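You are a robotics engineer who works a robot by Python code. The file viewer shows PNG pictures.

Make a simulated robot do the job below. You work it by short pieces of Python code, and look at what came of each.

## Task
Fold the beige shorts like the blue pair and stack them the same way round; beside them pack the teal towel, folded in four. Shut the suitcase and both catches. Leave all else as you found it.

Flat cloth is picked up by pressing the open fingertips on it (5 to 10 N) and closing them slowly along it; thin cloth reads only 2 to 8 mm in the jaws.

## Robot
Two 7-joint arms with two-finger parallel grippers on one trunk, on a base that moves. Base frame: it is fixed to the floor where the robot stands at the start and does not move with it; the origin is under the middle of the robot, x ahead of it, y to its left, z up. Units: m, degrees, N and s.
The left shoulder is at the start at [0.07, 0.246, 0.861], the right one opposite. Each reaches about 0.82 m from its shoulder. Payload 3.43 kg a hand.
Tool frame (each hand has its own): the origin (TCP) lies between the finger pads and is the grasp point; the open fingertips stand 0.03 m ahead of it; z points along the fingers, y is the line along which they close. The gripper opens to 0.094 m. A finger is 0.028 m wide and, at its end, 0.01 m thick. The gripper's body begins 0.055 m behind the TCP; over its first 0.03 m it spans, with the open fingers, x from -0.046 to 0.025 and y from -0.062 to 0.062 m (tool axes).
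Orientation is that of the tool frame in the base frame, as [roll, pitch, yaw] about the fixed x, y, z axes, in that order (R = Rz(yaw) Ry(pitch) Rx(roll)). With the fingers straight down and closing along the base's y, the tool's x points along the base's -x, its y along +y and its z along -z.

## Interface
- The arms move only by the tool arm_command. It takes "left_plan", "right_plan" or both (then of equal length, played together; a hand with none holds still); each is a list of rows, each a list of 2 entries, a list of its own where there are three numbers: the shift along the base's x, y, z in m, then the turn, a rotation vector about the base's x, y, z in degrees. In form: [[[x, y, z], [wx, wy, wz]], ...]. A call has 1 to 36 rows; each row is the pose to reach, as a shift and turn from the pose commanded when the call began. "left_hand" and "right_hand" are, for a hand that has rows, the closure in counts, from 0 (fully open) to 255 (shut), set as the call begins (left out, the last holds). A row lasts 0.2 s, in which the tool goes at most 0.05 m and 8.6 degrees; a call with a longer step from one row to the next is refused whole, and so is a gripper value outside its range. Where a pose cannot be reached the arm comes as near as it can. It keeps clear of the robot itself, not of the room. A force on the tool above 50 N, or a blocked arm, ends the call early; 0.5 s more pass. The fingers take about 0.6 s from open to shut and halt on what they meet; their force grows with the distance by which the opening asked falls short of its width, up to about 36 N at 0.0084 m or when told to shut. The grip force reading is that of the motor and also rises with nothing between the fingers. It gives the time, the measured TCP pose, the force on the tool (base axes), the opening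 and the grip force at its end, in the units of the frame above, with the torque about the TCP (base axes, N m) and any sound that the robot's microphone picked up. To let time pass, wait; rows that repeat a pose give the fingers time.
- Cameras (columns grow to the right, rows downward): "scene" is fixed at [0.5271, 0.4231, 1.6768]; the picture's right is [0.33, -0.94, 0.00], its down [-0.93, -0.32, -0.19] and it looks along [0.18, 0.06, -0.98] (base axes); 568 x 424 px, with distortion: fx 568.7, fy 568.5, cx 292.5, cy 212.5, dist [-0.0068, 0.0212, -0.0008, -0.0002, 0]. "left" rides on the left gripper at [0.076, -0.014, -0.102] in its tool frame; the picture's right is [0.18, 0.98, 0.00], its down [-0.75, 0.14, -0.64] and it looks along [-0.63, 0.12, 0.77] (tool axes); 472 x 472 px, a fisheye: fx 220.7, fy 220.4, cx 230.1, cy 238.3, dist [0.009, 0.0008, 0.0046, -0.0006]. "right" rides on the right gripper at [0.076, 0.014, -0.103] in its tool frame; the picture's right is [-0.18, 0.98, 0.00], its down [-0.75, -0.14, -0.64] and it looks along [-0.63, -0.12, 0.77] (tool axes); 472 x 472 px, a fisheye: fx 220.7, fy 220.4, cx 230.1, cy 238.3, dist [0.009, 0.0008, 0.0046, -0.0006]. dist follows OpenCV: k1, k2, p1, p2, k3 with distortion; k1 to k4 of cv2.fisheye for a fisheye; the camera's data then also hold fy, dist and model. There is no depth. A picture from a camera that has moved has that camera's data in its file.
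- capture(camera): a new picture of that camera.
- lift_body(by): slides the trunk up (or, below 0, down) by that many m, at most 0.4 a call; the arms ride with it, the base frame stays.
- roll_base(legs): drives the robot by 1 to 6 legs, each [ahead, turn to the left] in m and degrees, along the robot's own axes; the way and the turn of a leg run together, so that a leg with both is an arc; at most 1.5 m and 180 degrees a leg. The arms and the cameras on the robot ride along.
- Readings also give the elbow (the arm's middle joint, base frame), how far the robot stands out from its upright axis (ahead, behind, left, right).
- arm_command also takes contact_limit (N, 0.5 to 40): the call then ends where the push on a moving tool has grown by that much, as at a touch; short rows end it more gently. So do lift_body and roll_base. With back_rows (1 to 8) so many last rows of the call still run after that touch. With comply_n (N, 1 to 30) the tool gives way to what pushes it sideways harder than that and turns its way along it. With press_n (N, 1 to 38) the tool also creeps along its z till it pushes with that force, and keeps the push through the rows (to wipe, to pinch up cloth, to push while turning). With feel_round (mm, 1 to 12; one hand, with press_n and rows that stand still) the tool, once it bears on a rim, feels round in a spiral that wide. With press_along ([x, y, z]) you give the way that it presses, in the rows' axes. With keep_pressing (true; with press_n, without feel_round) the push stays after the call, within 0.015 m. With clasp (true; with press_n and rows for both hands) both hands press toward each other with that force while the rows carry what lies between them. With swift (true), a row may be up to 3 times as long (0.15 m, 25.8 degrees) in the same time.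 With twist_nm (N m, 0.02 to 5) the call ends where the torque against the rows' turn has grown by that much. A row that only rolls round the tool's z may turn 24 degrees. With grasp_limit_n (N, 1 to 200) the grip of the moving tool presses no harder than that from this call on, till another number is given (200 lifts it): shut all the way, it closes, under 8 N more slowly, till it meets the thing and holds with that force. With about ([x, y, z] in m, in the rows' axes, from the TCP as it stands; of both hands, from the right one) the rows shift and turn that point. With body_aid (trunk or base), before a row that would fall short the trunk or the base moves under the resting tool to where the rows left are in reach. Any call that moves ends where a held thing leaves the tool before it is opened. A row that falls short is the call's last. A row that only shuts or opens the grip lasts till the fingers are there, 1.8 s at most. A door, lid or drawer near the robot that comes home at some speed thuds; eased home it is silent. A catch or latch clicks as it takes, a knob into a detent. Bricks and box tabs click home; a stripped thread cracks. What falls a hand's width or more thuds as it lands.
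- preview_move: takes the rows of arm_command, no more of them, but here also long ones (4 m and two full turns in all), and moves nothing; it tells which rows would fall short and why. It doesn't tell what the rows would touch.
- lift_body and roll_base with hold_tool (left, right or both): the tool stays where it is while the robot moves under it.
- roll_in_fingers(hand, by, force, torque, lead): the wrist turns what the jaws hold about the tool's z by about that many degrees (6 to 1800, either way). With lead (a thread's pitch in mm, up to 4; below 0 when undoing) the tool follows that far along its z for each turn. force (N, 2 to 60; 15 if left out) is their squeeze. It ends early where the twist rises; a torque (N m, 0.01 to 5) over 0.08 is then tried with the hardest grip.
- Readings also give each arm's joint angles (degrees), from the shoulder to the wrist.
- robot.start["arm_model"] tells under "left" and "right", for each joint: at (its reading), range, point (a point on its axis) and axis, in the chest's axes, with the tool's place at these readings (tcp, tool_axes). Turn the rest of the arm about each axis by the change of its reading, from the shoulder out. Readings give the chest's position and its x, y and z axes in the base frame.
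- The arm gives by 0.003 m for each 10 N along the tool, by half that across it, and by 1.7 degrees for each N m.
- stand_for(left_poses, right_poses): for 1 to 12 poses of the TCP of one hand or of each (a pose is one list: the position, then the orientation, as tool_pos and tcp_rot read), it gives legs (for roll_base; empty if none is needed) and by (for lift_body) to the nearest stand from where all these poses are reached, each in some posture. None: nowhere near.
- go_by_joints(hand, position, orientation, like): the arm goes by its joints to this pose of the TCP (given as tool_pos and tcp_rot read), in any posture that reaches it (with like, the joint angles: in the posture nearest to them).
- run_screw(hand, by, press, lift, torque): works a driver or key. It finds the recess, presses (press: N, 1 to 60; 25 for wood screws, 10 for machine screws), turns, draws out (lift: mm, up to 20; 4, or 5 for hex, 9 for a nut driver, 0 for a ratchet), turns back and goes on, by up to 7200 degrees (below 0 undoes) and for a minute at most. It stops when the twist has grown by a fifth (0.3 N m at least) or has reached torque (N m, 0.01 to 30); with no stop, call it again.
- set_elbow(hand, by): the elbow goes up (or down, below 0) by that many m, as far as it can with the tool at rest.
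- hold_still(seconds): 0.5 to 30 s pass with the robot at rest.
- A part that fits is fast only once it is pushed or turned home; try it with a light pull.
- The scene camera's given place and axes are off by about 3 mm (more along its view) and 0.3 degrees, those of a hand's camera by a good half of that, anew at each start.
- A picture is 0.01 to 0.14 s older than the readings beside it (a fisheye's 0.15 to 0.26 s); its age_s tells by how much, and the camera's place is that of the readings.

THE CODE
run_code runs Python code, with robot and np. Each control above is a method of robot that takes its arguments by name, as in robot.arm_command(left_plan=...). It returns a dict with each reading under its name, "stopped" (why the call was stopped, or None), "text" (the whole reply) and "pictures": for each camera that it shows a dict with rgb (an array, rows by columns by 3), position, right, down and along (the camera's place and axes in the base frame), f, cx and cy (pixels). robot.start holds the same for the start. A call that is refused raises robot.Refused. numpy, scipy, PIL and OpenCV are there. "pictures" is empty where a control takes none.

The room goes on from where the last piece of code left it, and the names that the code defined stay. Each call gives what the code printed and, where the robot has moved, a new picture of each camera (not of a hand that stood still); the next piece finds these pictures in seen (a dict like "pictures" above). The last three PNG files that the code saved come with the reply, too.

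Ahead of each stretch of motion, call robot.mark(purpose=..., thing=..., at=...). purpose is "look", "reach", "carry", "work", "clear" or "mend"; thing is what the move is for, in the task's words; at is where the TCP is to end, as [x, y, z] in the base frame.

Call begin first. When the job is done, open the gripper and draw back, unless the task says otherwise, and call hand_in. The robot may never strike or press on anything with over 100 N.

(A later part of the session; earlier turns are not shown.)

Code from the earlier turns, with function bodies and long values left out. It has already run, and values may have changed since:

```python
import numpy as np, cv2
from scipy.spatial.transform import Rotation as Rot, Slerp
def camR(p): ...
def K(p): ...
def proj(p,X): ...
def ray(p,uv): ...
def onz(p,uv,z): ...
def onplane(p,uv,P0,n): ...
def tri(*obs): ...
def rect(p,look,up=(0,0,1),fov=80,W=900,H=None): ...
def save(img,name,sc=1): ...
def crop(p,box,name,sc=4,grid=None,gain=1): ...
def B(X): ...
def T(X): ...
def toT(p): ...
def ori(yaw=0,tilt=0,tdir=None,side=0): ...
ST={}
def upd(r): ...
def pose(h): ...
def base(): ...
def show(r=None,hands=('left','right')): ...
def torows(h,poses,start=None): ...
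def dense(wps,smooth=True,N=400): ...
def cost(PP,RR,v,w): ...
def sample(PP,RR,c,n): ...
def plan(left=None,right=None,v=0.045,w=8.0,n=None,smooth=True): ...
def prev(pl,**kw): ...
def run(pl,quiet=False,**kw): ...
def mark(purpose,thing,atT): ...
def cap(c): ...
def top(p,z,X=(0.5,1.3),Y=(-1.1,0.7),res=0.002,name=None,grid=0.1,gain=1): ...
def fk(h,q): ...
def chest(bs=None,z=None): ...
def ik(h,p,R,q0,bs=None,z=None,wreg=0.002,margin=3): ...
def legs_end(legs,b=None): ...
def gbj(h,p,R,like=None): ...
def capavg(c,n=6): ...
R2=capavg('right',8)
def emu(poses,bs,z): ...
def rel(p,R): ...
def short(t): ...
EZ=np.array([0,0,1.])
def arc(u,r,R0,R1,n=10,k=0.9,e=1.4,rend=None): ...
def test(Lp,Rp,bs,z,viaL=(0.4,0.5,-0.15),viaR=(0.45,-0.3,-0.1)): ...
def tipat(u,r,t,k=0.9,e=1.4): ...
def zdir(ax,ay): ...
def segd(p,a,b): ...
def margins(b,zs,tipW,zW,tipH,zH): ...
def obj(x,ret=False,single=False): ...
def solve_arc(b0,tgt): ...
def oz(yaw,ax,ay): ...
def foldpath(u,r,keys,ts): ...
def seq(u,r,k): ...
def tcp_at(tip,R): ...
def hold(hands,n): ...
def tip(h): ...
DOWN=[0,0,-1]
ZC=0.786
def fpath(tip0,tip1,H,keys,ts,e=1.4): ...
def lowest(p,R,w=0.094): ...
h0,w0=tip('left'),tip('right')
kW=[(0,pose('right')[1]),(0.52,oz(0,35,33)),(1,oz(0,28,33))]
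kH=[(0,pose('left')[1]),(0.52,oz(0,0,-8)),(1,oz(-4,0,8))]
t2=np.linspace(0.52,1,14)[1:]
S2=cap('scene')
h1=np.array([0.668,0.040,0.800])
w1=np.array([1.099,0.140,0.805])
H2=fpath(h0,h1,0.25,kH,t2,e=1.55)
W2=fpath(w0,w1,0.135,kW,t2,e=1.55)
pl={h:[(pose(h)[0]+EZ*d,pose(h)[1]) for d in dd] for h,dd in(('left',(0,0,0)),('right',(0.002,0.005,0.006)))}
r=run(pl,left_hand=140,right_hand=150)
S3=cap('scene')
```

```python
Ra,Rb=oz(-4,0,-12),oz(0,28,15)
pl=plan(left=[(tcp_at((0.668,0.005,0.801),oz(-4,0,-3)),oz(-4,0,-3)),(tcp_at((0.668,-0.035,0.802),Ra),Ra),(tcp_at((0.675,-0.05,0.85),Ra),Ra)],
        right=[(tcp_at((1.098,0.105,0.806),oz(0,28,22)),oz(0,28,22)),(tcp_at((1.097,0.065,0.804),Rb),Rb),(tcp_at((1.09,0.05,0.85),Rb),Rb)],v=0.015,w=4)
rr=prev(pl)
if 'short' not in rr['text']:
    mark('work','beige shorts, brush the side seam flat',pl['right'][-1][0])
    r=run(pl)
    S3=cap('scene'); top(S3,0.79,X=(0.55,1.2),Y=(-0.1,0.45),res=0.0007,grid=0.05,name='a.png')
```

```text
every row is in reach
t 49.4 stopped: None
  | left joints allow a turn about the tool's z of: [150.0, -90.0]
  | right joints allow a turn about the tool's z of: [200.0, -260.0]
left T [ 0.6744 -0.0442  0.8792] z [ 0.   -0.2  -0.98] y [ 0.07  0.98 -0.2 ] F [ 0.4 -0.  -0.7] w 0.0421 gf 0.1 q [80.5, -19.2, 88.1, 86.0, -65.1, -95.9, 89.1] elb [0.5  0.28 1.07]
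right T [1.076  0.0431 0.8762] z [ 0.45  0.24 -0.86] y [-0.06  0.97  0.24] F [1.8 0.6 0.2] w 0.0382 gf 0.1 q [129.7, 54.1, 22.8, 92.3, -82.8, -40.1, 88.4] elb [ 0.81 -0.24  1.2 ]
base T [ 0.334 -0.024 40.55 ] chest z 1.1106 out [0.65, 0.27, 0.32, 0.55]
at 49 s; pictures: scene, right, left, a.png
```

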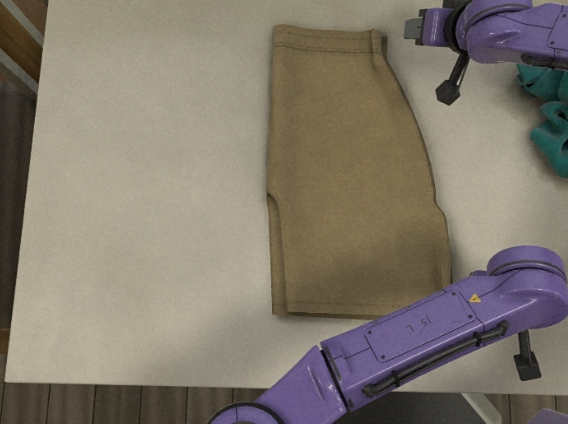

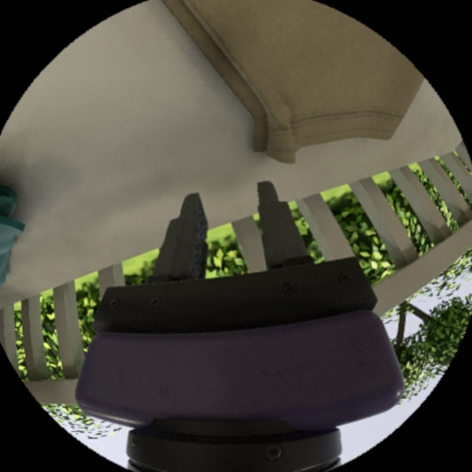

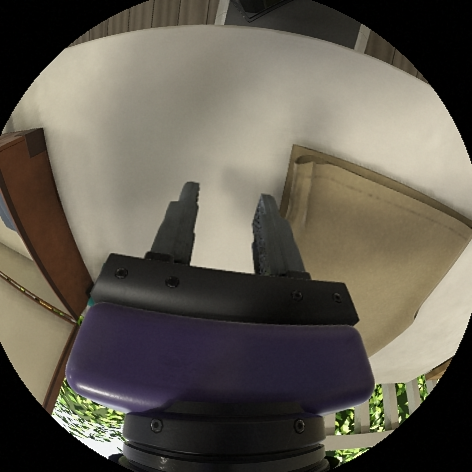

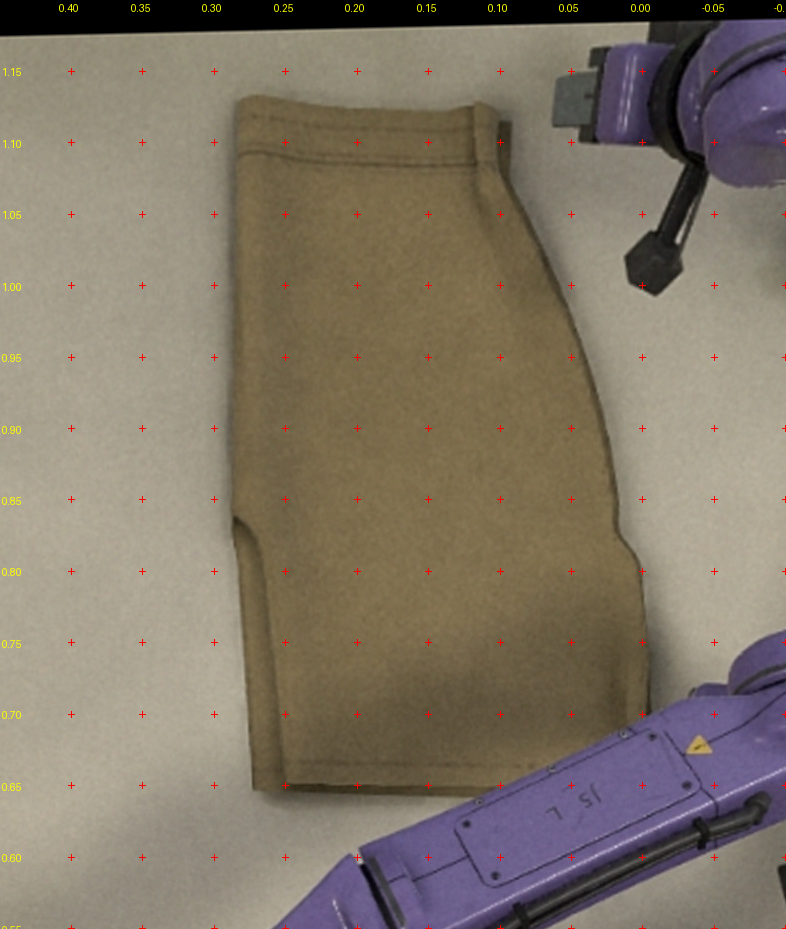

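```python
RL,RR_=ori(-90),ori(90)
pkL=np.array([0.845,0.240,0.79]); pkR=np.array([0.845,0.050,0.79])
zs=ST['chest position'][2]
bP=legs_end([(0,-38)]); legsC=[(0,-50),(0.13,-25),(0.1,25),(0,22)]; bC=legs_end(legsC,bP); print(bP,bC)
def tl(R,deg):  # lean the fingers toward +X
    return Rot.from_rotvec([0,-np.radians(deg),0])*R
def laypath(y,R):
    return [(tcp_at((x,y,z),tl(R,t)),tl(R,t)) for x,z,t in[(0.90,1.17,0),(0.93,1.09,5),(0.90,1.02,8),(0.80,0.91,14),(0.73,0.825,20)]]
sL=emu([(tcp_at(pkL+EZ*0.10,RL),RL),(tcp_at(pkL,RL),RL),(tcp_at(pkL+EZ*0.39,RL),RL)],bP,zs)+emu(laypath(-0.43,RL),bC,zs)
sR=emu([(tcp_at(pkR+EZ*0.10,RR_),RR_),(tcp_at(pkR,RR_),RR_),(tcp_at(pkR+EZ*0.39,RR_),RR_)],bP,zs)+emu(laypath(-0.62,RR_),bC,zs)
print(robot.preview_move(left_plan=torows('left',sL),right_plan=torows('right',sR))['text'])
print(sL[0][0],sR[0][0])
a=cap('left'); b=cap('right')
save(np.hstack([rect(a,(0.66,0.02,0.79),fov=40,W=600)['rgb'],rect(b,(1.1,0.11,0.79),fov=40,W=600)['rgb']]),'a.png')
```

```text
[ 0.3345 -0.0242  2.55  ] [  0.4487  -0.2217 -25.45  ]
every row is in reach
[0.5741 0.4983 0.92  ] [0.6911 0.3486 0.92  ]
at 49 s; pictures: scene, a.png
```

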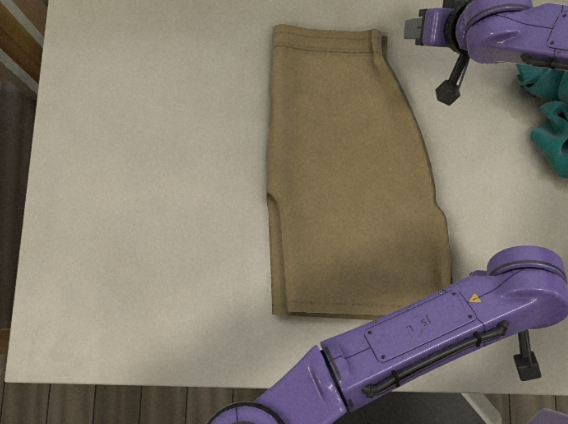

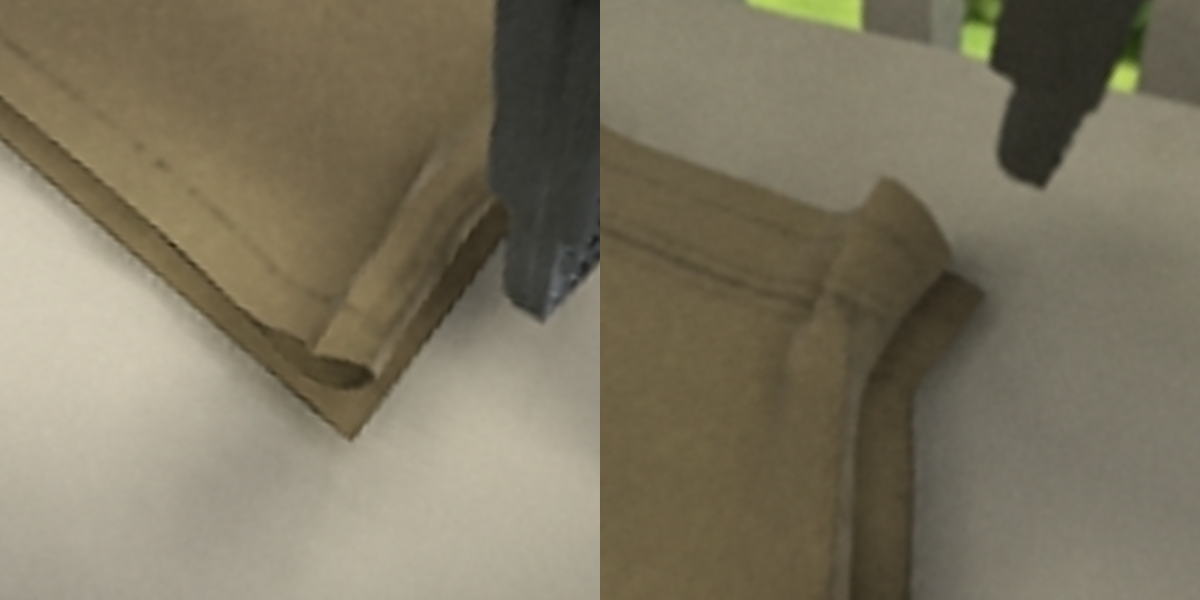

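```python
mark('reach','beige shorts, cross-fold line',tcp_at(pkR,RR_))
pl=plan(left=[sL[0]],right=[sR[0]]); rr=prev(pl)
if 'short' not in rr['text']:
    r=run(pl,left_hand=62,right_hand=62)
    r=upd(robot.roll_base(legs=[[0,-38]])); show(r)
    pl=plan(left=[(tcp_at(pkL+EZ*0.015,RL),RL)],right=[(tcp_at(pkR+EZ*0.015,RR_),RR_)],v=0.03)
    r=run(pl)
```

```text
every row is in reach
t 53.4 stopped: None
  | left joints allow a turn about the tool's z of: [190.0, -190.0]
  | right joints allow a turn about the tool's z of: [170.0, -200.0]
left T [0.5741 0.4981 0.9202] z [ 0. -0. -1.] y [ 0.79  0.62 -0.  ] F [-0.1 -0.5 -0.5] w 0.0713 gf 0.1 q [75.4, 51.5, 108.3, 98.7, -56.2, -121.2, -5.8] elb [0.24 0.5  1.07]
right T [0.6912 0.3479 0.9195] z [-0.    0.01 -1.  ] y [-0.79 -0.61 -0.  ] F [ 0.5 -0.4 -0.2] w 0.0713 gf 0.1 q [110.9, 1.7, 62.8, 75.0, -37.1, -84.9, 1.1] elb [0.75 0.03 1.2 ]
base T [ 0.334 -0.024 40.55 ] chest z 1.1098 out [0.58, 0.27, 0.53, 0.31]
t 56.0 stopped: None
left T [0.8457 0.2401 0.9195] z [-0. -0. -1.] y [ 1.  0. -0.] F [ 0.2 -0.4  0. ] w 0.0713 gf 0.1 q [75.5, 51.4, 108.1, 98.5, -56.2, -121.1, -5.9] elb [0.58 0.44 1.07]
right T [0.8451 0.0499 0.9193] z [ 0.01  0.01 -1.  ] y [-1.    0.   -0.01] F [ 0.4 -0.6 -0.1] w 0.0713 gf 0.1 q [110.9, 1.6, 62.7, 75.1, -37.2, -84.6, 1.1] elb [ 0.69 -0.24  1.2 ]
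base T [ 0.333 -0.022  3.05 ] chest z 1.1098 out [0.58, 0.27, 0.53, 0.31]
t 57.2 stopped: None
  | left joints allow a turn about the tool's z of: [160.0, -190.0]
  | right joints allow a turn about the tool's z of: [170.0, -180.0]
left T [0.8451 0.2409 0.8354] z [-0. -0. -1.] y [ 1.  0. -0.] F [-0.   0.5  0.4] w 0.0713 gf 0.0 q [65.5, 50.4, 107.7, 96.5, -69.7, -109.8, -13.4] elb [0.57 0.44 1.03]
right T [0.8447 0.0505 0.8353] z [ 0. -0. -1.] y [-1. -0. -0.] F [ 0.2 -0.3  0. ] w 0.0713 gf 0.1 q [103.1, -1.5, 57.5, 72.2, -44.2, -75.9, -1.7] elb [ 0.7  -0.22  1.16]
base T [ 0.333 -0.022  3.05 ] chest z 1.1096 out [0.58, 0.27, 0.53, 0.31]
at 57 s; pictures: scene, right, left
```

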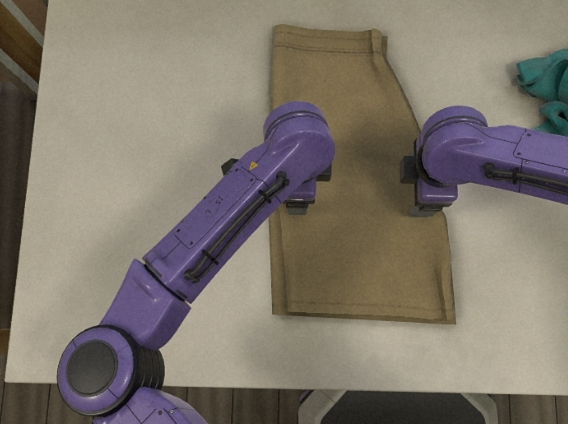

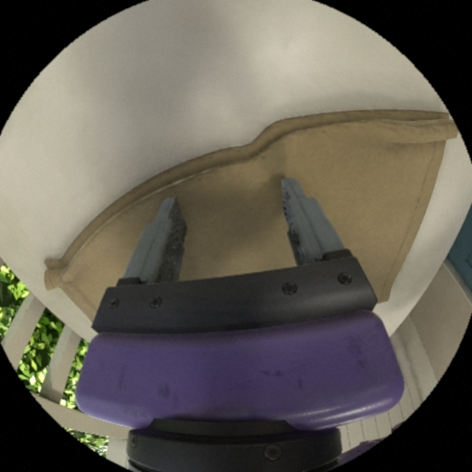

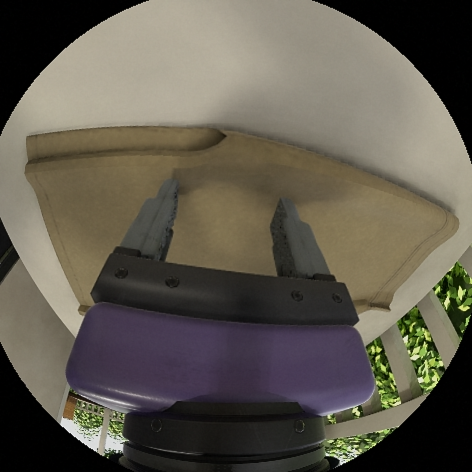

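```python
mark('work','beige shorts, pinch the cross-fold line',tcp_at(pkR,RR_))
pl=plan(left=[(tcp_at(pkL+EZ*0.001,RL),RL)],right=[(tcp_at(pkR+EZ*0.001+np.array([0,0.002,0]),RR_),RR_)],v=0.01)
for h in pl: pl[h]+= [pl[h][-1]]*5
r=run(pl,press_n=9,press_along=DOWN); print(tip('left'),tip('right'))
r=run(hold(('left','right'),5),press_n=9,press_along=DOWN,left_hand=255,right_hand=255,grasp_limit_n=36)
print(tip('left'),tip('right'))
a=cap('left'); b=cap('right')
save(np.hstack([rect(a,tip('left'),fov=60,W=600)['rgb'],rect(b,tip('right'),fov=60,W=600)['rgb']]),'a.png')
```

```text
t 58.8 stopped: None
  | left_mean force: [0.3, 1.15, 8.27]
  | right_mean force: [1.85, -0.18, 7.86]
  | left joints allow a turn about the tool's z of: [160.0, -190.0]
  | right joints allow a turn about the tool's z of: [160.0, -180.0]
left T [0.8449 0.2395 0.8147] z [ 0.01 -0.   -1.  ] y [ 1.   -0.    0.01] F [0.8 1.5 9.4] w 0.0713 gf 0.2 q [63.9, 49.8, 106.5, 95.5, -73.3, -106.0, -15.9] elb [0.57 0.44 1.03]
right T [0.8448 0.0513 0.8145] z [-0.  0. -1.] y [-1.  0.  0.] F [ 2.  -0.6  9.6] w 0.0713 gf 0.0 q [100.6, -2.8, 56.1, 70.0, -45.1, -73.9, -3.1] elb [ 0.7  -0.21  1.15]
base T [ 0.333 -0.022  3.05 ] chest z 1.1096 out [0.57, 0.27, 0.52, 0.31]
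[0.8451 0.2394 0.7847] [0.8447 0.0513 0.7845]
t 64.8 stopped: None
  | left_mean force: [0.93, -0.2, 8.91]
  | right_mean force: [-0.96, 0.02, 9.13]
  | left joints allow a turn about the tool's z of: [160.0, -190.0]
  | right joints allow a turn about the tool's z of: [160.0, -180.0]
left T [0.8446 0.2387 0.8149] z [ 0.01  0.   -1.  ] y [ 1.   -0.01  0.01] F [ 1.2 -0.5  8.2] w 0.013 gf 32.9 q [64.6, 49.8, 105.7, 95.5, -73.3, -105.7, -15.7] elb [0.57 0.44 1.03]
right T [0.8441 0.0523 0.8148] z [ 0.    0.01 -1.  ] y [-1.  0. -0.] F [-0.8 -0.2 10.1] w 0.0079 gf 17.2 q [101.0, -2.9, 55.8, 70.4, -45.0, -73.1, -3.1] elb [ 0.7  -0.21  1.15]
base T [ 0.333 -0.022  3.05 ] chest z 1.1096 out [0.57, 0.27, 0.52, 0.31]
[0.8448 0.2387 0.7849] [0.8441 0.0524 0.7848]
at 65 s; pictures: scene, right, left, a.png
```

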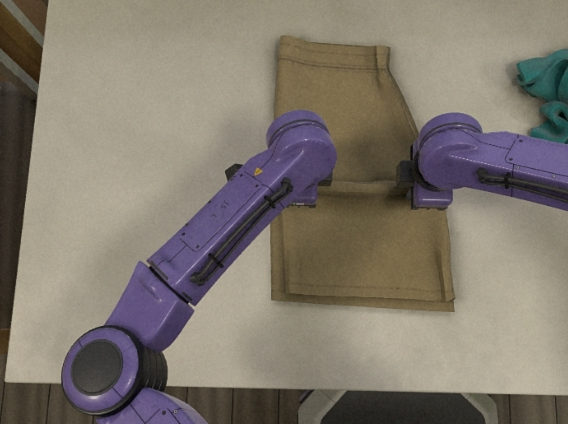

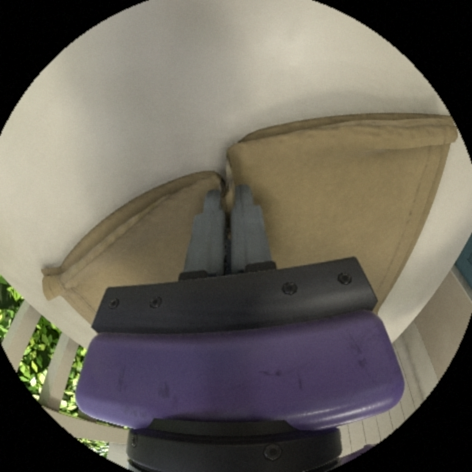

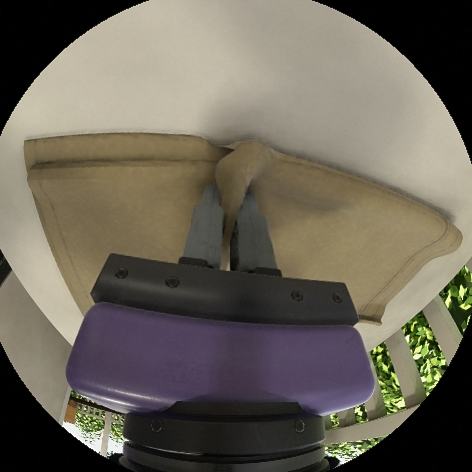

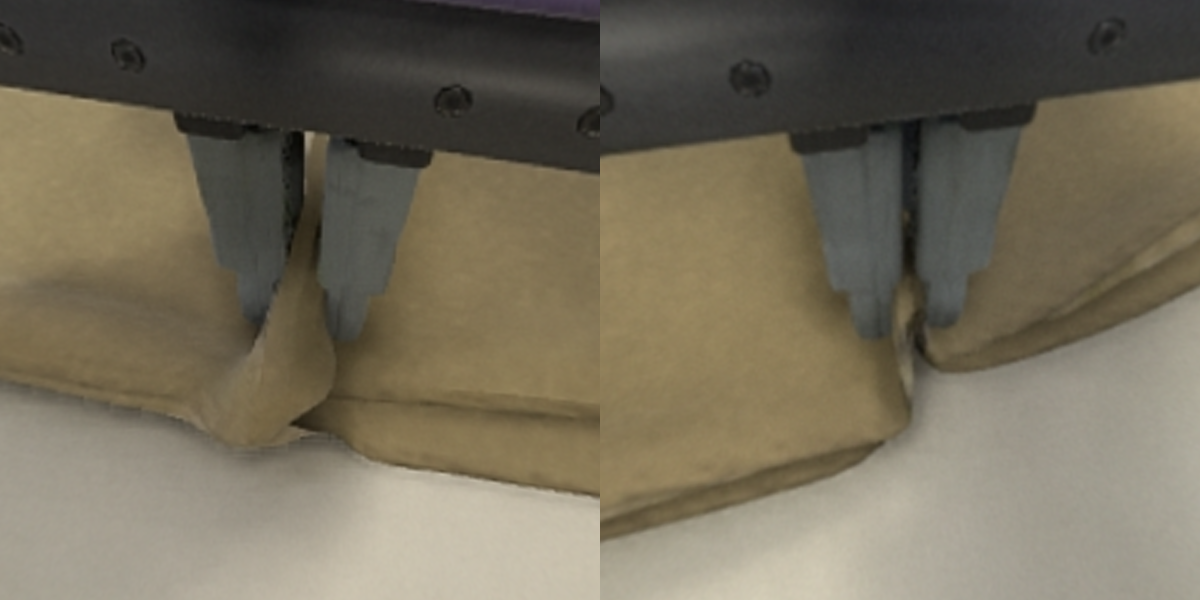

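```python
mark('carry','beige shorts',tcp_at((0.83,0.052,1.17),RR_))
pl=plan(left=[(tcp_at((0.84,0.240,0.95),RL),RL),(tcp_at((0.83,0.240,1.17),RL),RL)],right=[(tcp_at((0.84,0.052,0.95),RR_),RR_),(tcp_at((0.83,0.052,1.17),RR_),RR_)],v=0.03)
r=run(pl,grasp_limit_n=200)
a=cap('left'); b=cap('right')
save(np.hstack([rect(a,tip('left')-EZ*0.1,up=(0,-1,0),fov=70,W=600)['rgb'],rect(b,tip('right')-EZ*0.1,up=(0,1,0),fov=70,W=600)['rgb']]),'a.png')
```

```text
t 68.0 stopped: None
  | left joints allow a turn about the tool's z of: [190.0, -240.0]
  | right joints allow a turn about the tool's z of: [120.0, -220.0]
left T [0.8303 0.241  1.1948] z [-0.01 -0.   -1.  ] y [ 1.    0.   -0.01] F [-0.3 -1.5 -0.9] w 0.0086 gf 32.6 q [128.1, 42.3, 81.1, 80.0, -6.4, -145.2, 5.8] elb [0.57 0.41 1.25]
right T [0.8307 0.0518 1.1959] z [ 0.  0. -1.] y [-1.  0. -0.] F [ 0.6  1.4 -1.9] w 0.0076 gf 16.2 q [133.4, -5.2, 69.3, 50.4, 2.5, -126.0, 9.5] elb [ 0.63 -0.2   1.3 ]
base T [ 0.333 -0.022  3.05 ] chest z 1.1108 out [0.56, 0.27, 0.49, 0.31]
at 69 s; pictures: scene, right, left, a.png
```

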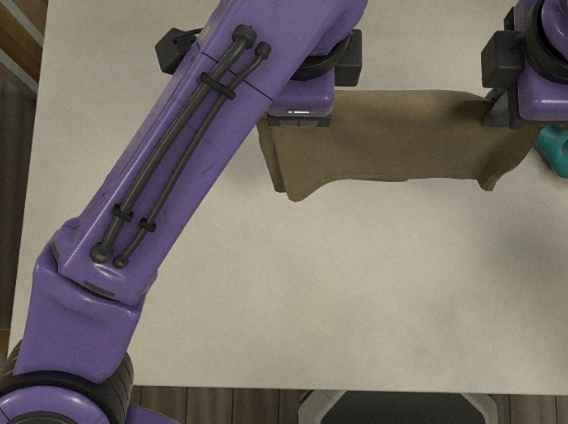

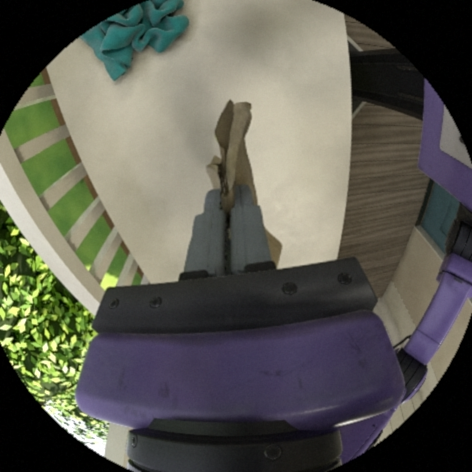

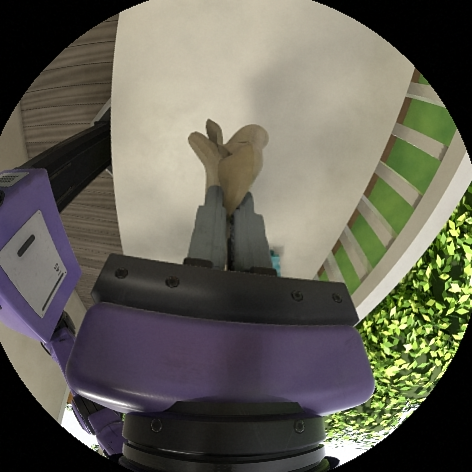

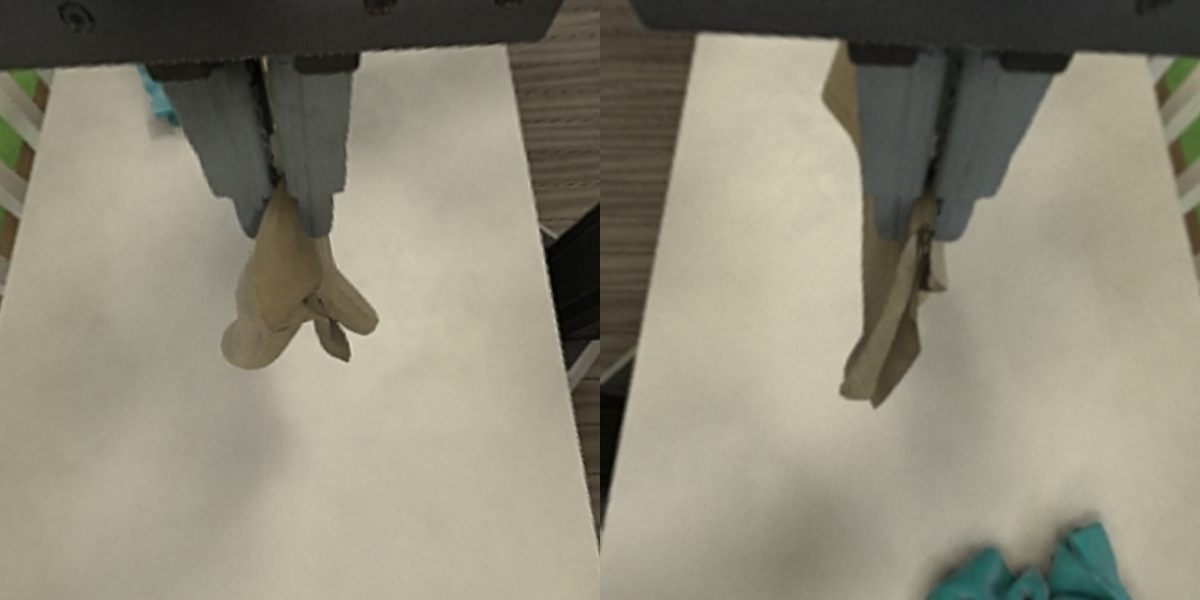

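```python
v=rect(R2,(1.05,-0.35,1.05),fov=70,W=900); save(v,'a.png')
for uv in[(402,326),(397,328),(365,186),(380,240)]: print(uv,onplane(R2,uv,(0,-0.347,0),(0,1,0)))
c0,Rc=chest(); hl=Rc.inv().apply(pose('left')[0]-c0)
legsC=[(0,-50),(0.12,-25),(0.11,22),(0,25)]
b=base()
for lg in legsC:
    for f in(0.33,0.66,1):
        bb=legs_end([(lg[0]*f,lg[1]*f)],b); c,R=chest(bb); h=np.radians(bb[2])
        print(bb.round(3),(R.apply(hl)+c).round(2),'col',round(bb[0]-0.06*np.cos(h)+0.125*abs(np.sin(h)),3))
    b=bb
```

```text
(402, 326) [ 1.1147 -0.347   1.2354]
(397, 328) [ 1.1982 -0.347   1.2445]
(365, 186) [ 1.0357 -0.347   0.8695]
(380, 240) [ 1.12   -0.347   0.9975]
[  0.333  -0.022 -13.45 ] [0.88 0.09 1.19] col 0.304
[  0.333  -0.022 -29.95 ] [ 0.89 -0.07  1.19] col 0.344
[  0.333  -0.022 -46.95 ] [ 0.85 -0.23  1.19] col 0.384
[  0.358  -0.052 -55.2  ] [ 0.84 -0.34  1.19] col 0.426
[  0.378  -0.086 -63.45 ] [ 0.82 -0.44  1.19] col 0.463
[  0.394  -0.124 -71.95 ] [ 0.78 -0.54  1.19] col 0.494
[  0.407  -0.158 -64.69 ] [ 0.84 -0.52  1.19] col 0.494
[  0.425  -0.19  -57.43 ] [ 0.9  -0.49  1.19] col 0.498
[  0.447  -0.22  -49.95 ] [ 0.96 -0.46  1.19] col 0.504
[  0.447  -0.22  -41.7  ] [ 0.98 -0.38  1.19] col 0.485
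[  0.447  -0.22  -33.45 ] [ 1.   -0.3   1.19] col 0.466
[  0.447  -0.22  -24.95 ] [ 1.01 -0.22  1.19] col 0.445
at 69 s; pictures: a.png
```

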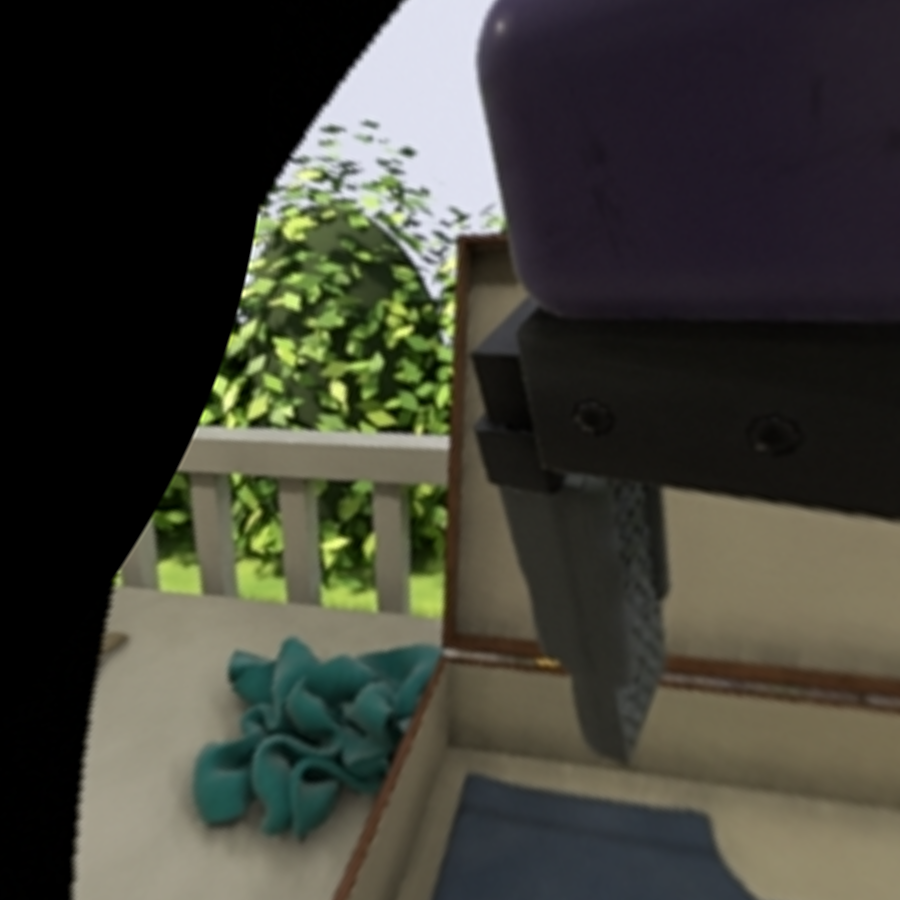

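```python
legsC=[[0,-55],[0.11,-25],[0.125,15],[0,34]]; print(legs_end(legsC))
mark('carry','beige shorts',(0.97,-0.52,1.19))
r=upd(robot.roll_base(legs=legsC)); show(r)
```

```text
[  0.424   -0.2368 -27.95  ]
t 77.6 stopped: None
left T [ 0.9908 -0.2531  1.1945] z [-0.  0. -1.] y [ 0.87 -0.49 -0.  ] F [-0.4 -0.5 -1.1] w 0.0061 gf 23.2 q [128.5, 42.2, 80.6, 80.0, -6.6, -144.6, 5.6] elb [0.85 0.02 1.25]
right T [ 0.8979 -0.4176  1.1956] z [-0. -0. -1.] y [-0.87  0.49  0.  ] F [ 0.4 -0.  -1.4] w 0.0072 gf 14.4 q [133.5, -5.6, 69.0, 49.9, 3.0, -126.7, 9.2] elb [ 0.6  -0.54  1.3 ]
base T [  0.43   -0.236 -27.05 ] chest z 1.1108 out [0.56, 0.27, 0.49, 0.31]
at 78 s; pictures: scene, right, left
```

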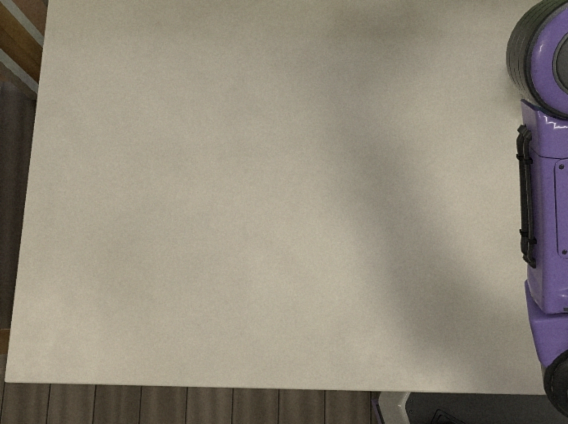

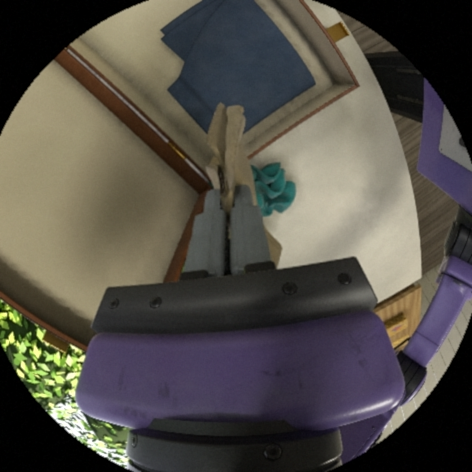

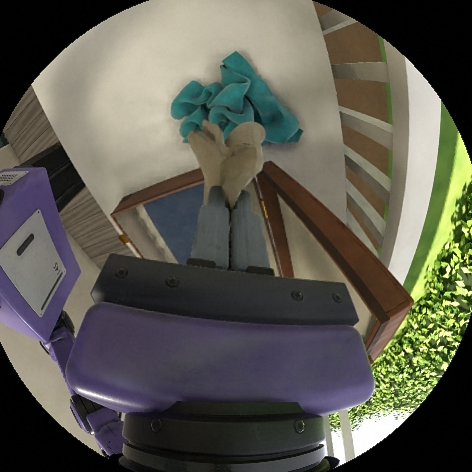

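```python
L5,R5=toT(seen['left']),toT(seen['right'])
save(np.hstack([rect(L5,tip('left')-EZ*0.03,up=(0,-1,0),fov=50,W=600)['rgb'],rect(R5,tip('right')-EZ*0.03,up=(0,1,0),fov=50,W=600)['rgb']]),'a.png')
top(R5,0.79,X=(0.55,1.15),Y=(-0.85,-0.1),res=0.0007,grid=0.05,name='b.png')
top(L5,0.80,X=(0.75,1.25),Y=(-0.45,0.05),res=0.0005,grid=0.05,name='c.png')
print('lid top left',tri((L5,(413,303)),(R2,(402,326))),'rim FL',tri((L5,(111,213)),(R5,(359,86))))
```

```text
lid top left (array([ 1.1155, -0.3455,  1.2321]), [4.3, 1.4]) rim FL (array([ 0.6416, -0.3412,  0.8747]), [0.7, 0.9])
at 78 s; pictures: a.png, b.png, c.png
```

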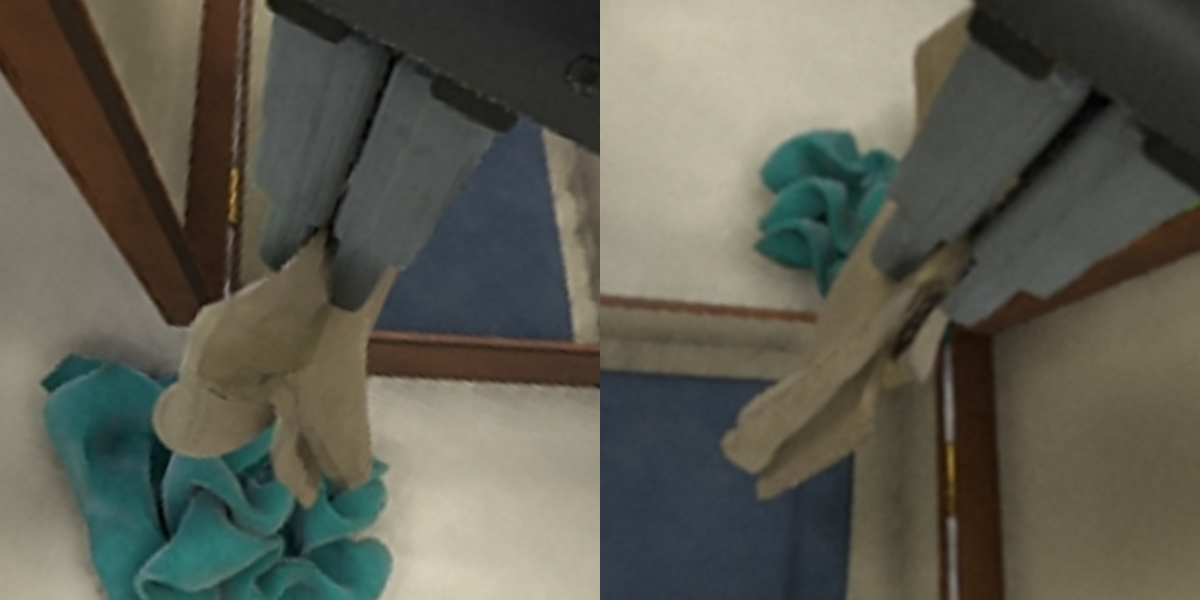

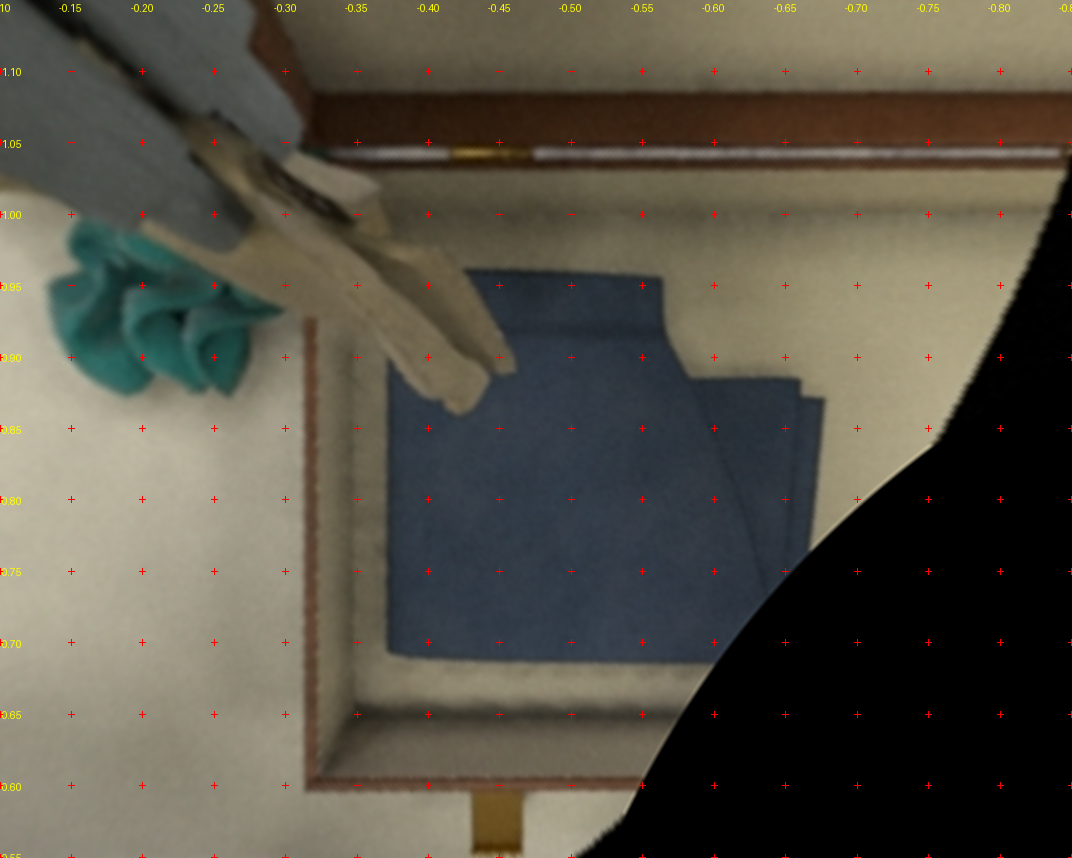

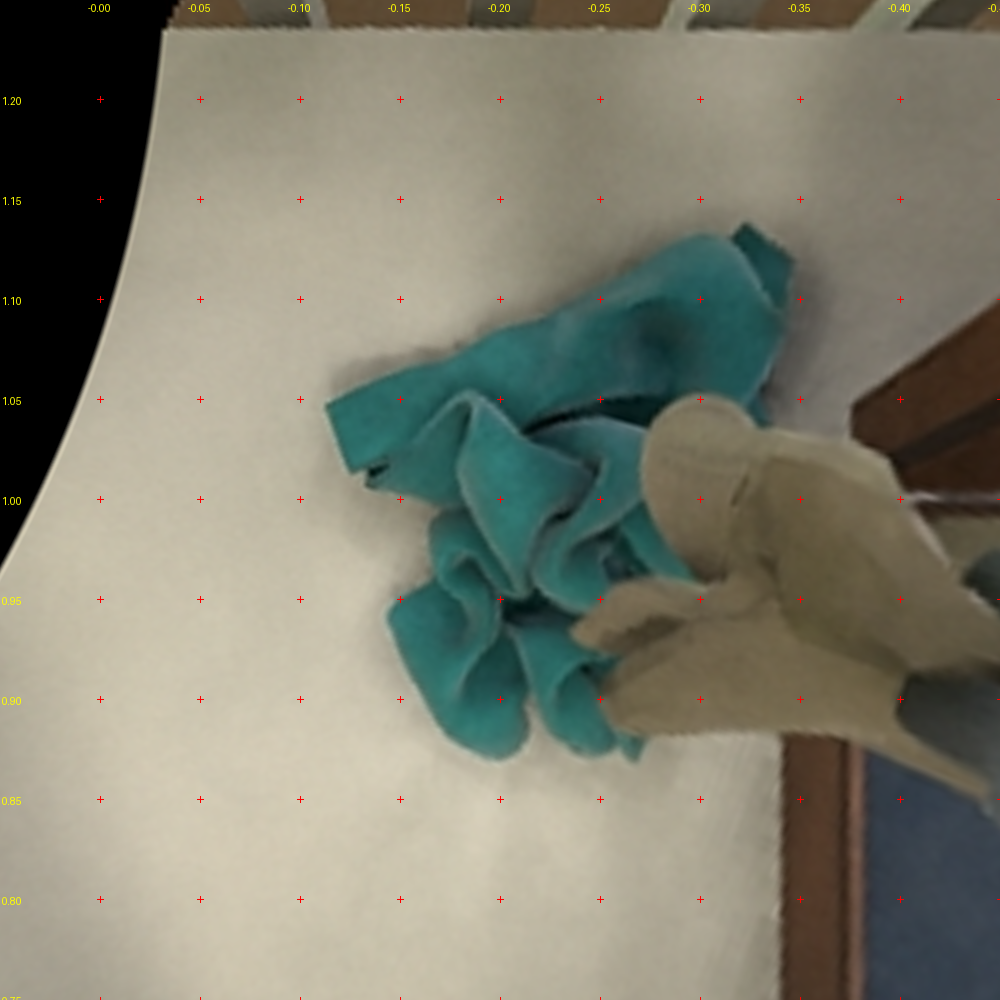

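```python
def laypath(y,R,pts): return [(tcp_at((x,y,z),tl(R,t)),tl(R,t)) for x,z,t in pts]
yL,yR=-0.419,-0.606
over=[(0.965,1.155,10)]
down=[(0.972,1.075,12),(0.955,1.03,12),(0.875,0.952,13),(0.785,0.872,16),(0.728,0.826,18)]
pl1=plan(left=laypath(yL,RL,over),right=laypath(yR,RR_,over),v=0.025)
sL=pl1['left']+laypath(yL,RL,down); sR=pl1['right']+laypath(yR,RR_,down)
rr=prev(dict(left=sL,right=sR)); print(lowest(*sL[-1],0.03))
if 'short' not in rr['text']:
    mark('carry','beige shorts onto the blue pair',sR[-1][0])
    r=run(pl1)
```

```text
every row is in reach
(np.float64(0.888), np.float64(0.929), np.float64(0.819))
t 83.2 stopped: None
  | left joints allow a turn about the tool's z of: [230.0, -190.0]
  | right joints allow a turn about the tool's z of: [230.0, -140.0]
left T [ 0.96   -0.4182  1.1844] z [ 0.18 -0.   -0.98] y [ 0.98 -0.    0.18] F [-0.2 -0.5 -1.3] w 0.0061 gf 22.5 q [127.3, 15.8, 77.9, 66.4, -22.4, -125.4, 29.5] elb [ 0.83 -0.11  1.28]
right T [ 0.9596 -0.6048  1.1846] z [ 0.17  0.   -0.99] y [-0.99 -0.   -0.17] F [ 0.6  0.3 -1.4] w 0.0072 gf 14.3 q [120.8, 2.7, 73.1, 31.5, -18.9, -122.3, -45.8] elb [ 0.61 -0.59  1.25]
base T [  0.43   -0.236 -26.95 ] chest z 1.1108 out [0.68, 0.27, 0.37, 0.31]
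at 84 s; pictures: scene, right, left
```

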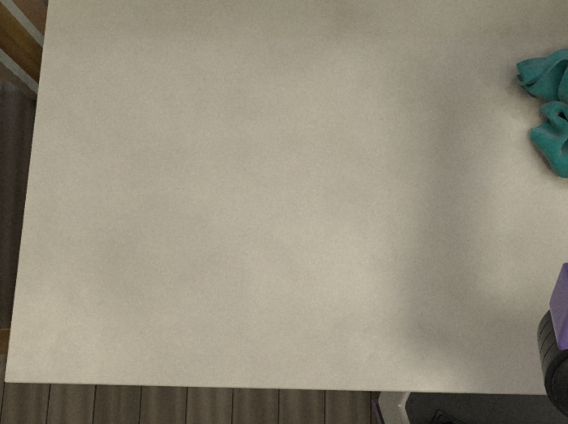

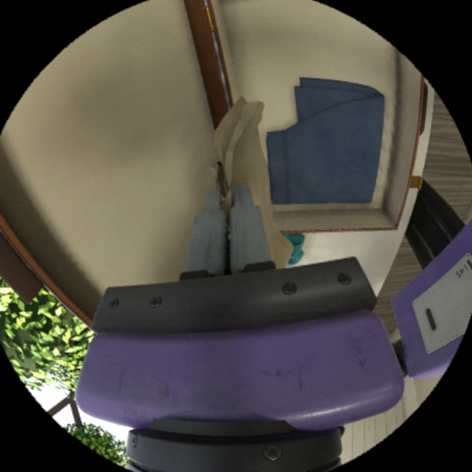

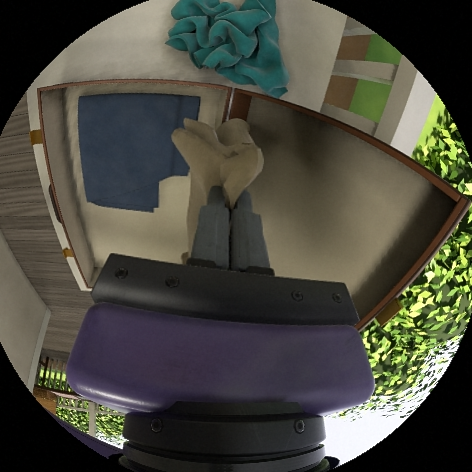

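```python
L6,R6=toT(seen['left']),toT(seen['right'])
crop(L6,(140,60,320,240),'a.png',5,20); crop(R6,(170,60,350,280),'b.png',5,20)
for z in(0.88,0.9,0.92): print(z,onz(L6,(245,122),z),onz(L6,(220,128),z))
for z in(0.98,1.0): print(z,onz(L6,(174,134),z),onz(L6,(185,120),z),onz(R6,(262,104),z),onz(R6,(242,99),z))
```

```text
0.88 [ 1.0402 -0.4095  0.88  ] [ 0.9967 -0.4278  0.88  ]
0.9 [ 1.0346 -0.4062  0.9   ] [ 0.9933 -0.4236  0.9   ]
0.92 [ 1.0291 -0.4028  0.92  ] [ 0.99   -0.4194  0.92  ]
0.98 [ 0.9187 -0.4211  0.98  ] [ 0.9315 -0.4003  0.98  ] [ 0.9456 -0.6475  0.98  ] [ 0.9702 -0.6577  0.98  ]
1.0 [ 0.9194 -0.4159  1.    ] [ 0.9313 -0.3965  1.    ] [ 0.9445 -0.6498  1.    ] [ 0.9674 -0.6593  1.    ]
at 84 s; pictures: a.png, b.png
```

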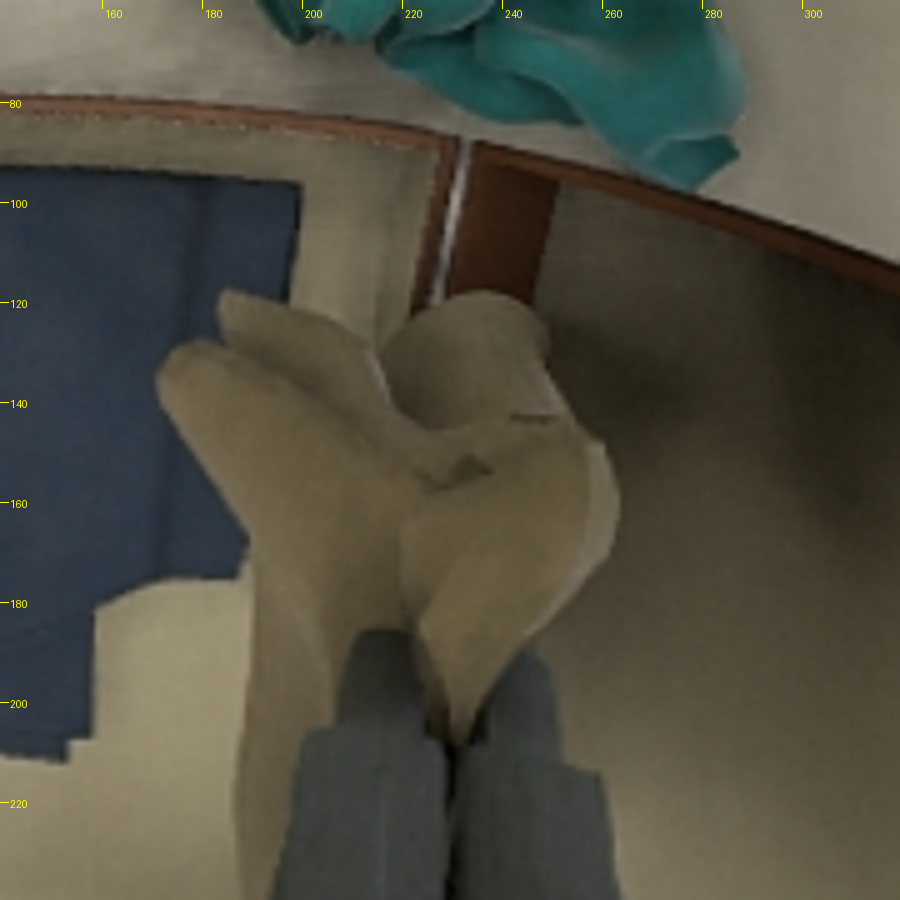

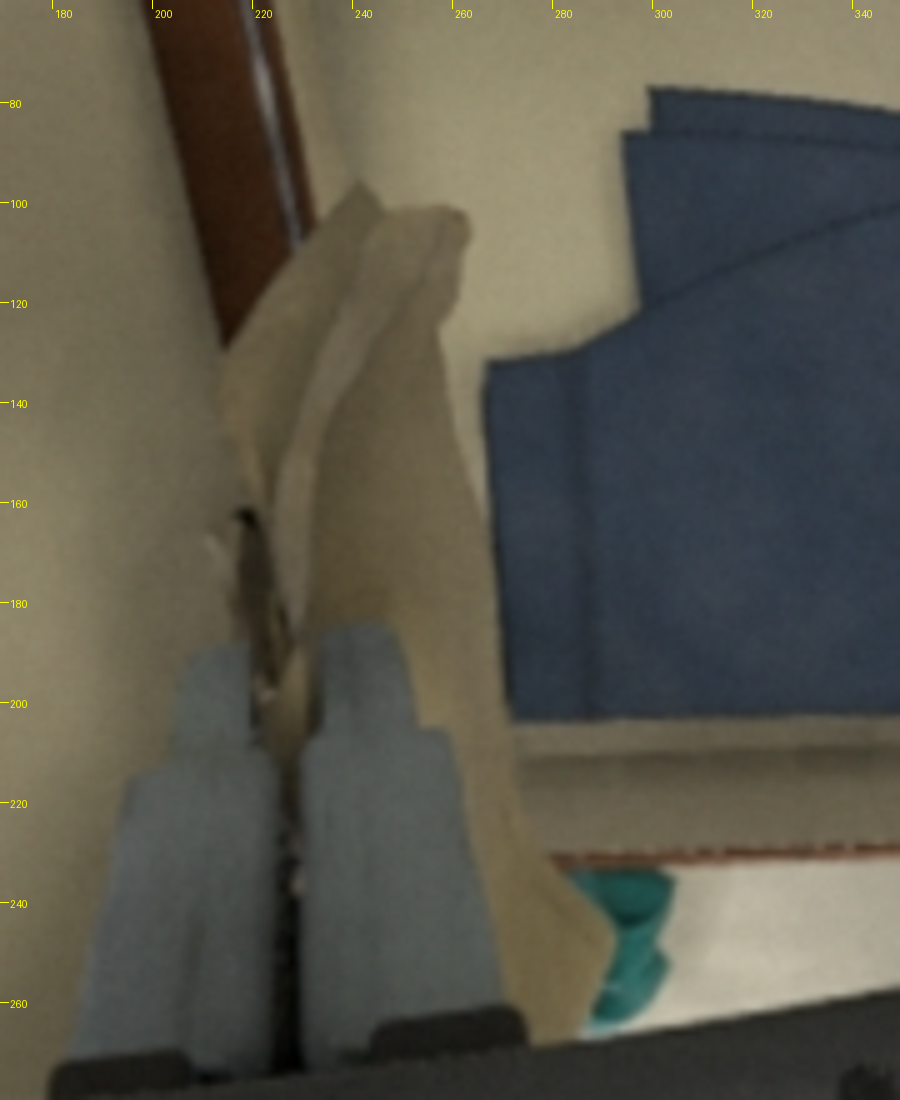

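```python
down=[(0.922,1.125,8),(0.922,1.045,10),(0.892,0.96,13),(0.835,0.915,15)]
pl=plan(left=laypath(yL,RL,down),right=laypath(yR,RR_,down),v=0.018)
r=run(pl)
L7,R7=cap('left'),cap('right')
save(np.hstack([rect(L7,(0.88,-0.45,0.82),fov=70,W=600)['rgb'],rect(R7,(0.88,-0.6,0.82),fov=70,W=600)['rgb']]),'a.png')
```

```text
t 90.3 stopped: None
  | left joints allow a turn about the tool's z of: [260.0, -160.0]
  | right joints allow a turn about the tool's z of: [290.0, -140.0]
left T [ 0.8273 -0.4189  0.9441] z [ 0.26  0.   -0.97] y [0.97 0.   0.26] F [ 0.1 -0.7 -0.6] w 0.0061 gf 22.2 q [114.0, 19.1, 71.0, 109.8, -57.4, -94.4, 53.1] elb [ 0.87 -0.11  1.22]
right T [ 0.8274 -0.6069  0.9444] z [ 0.26 -0.   -0.96] y [-0.96  0.   -0.26] F [ 1.1  0.1 -0.8] w 0.0072 gf 15.0 q [112.8, 46.0, 66.6, 108.5, -63.6, -78.1, -34.0] elb [ 0.48 -0.75  1.19]
base T [  0.43   -0.236 -26.95 ] chest z 1.1103 out [0.56, 0.27, 0.38, 0.51]
at 91 s; pictures: scene, right, left, a.png
```

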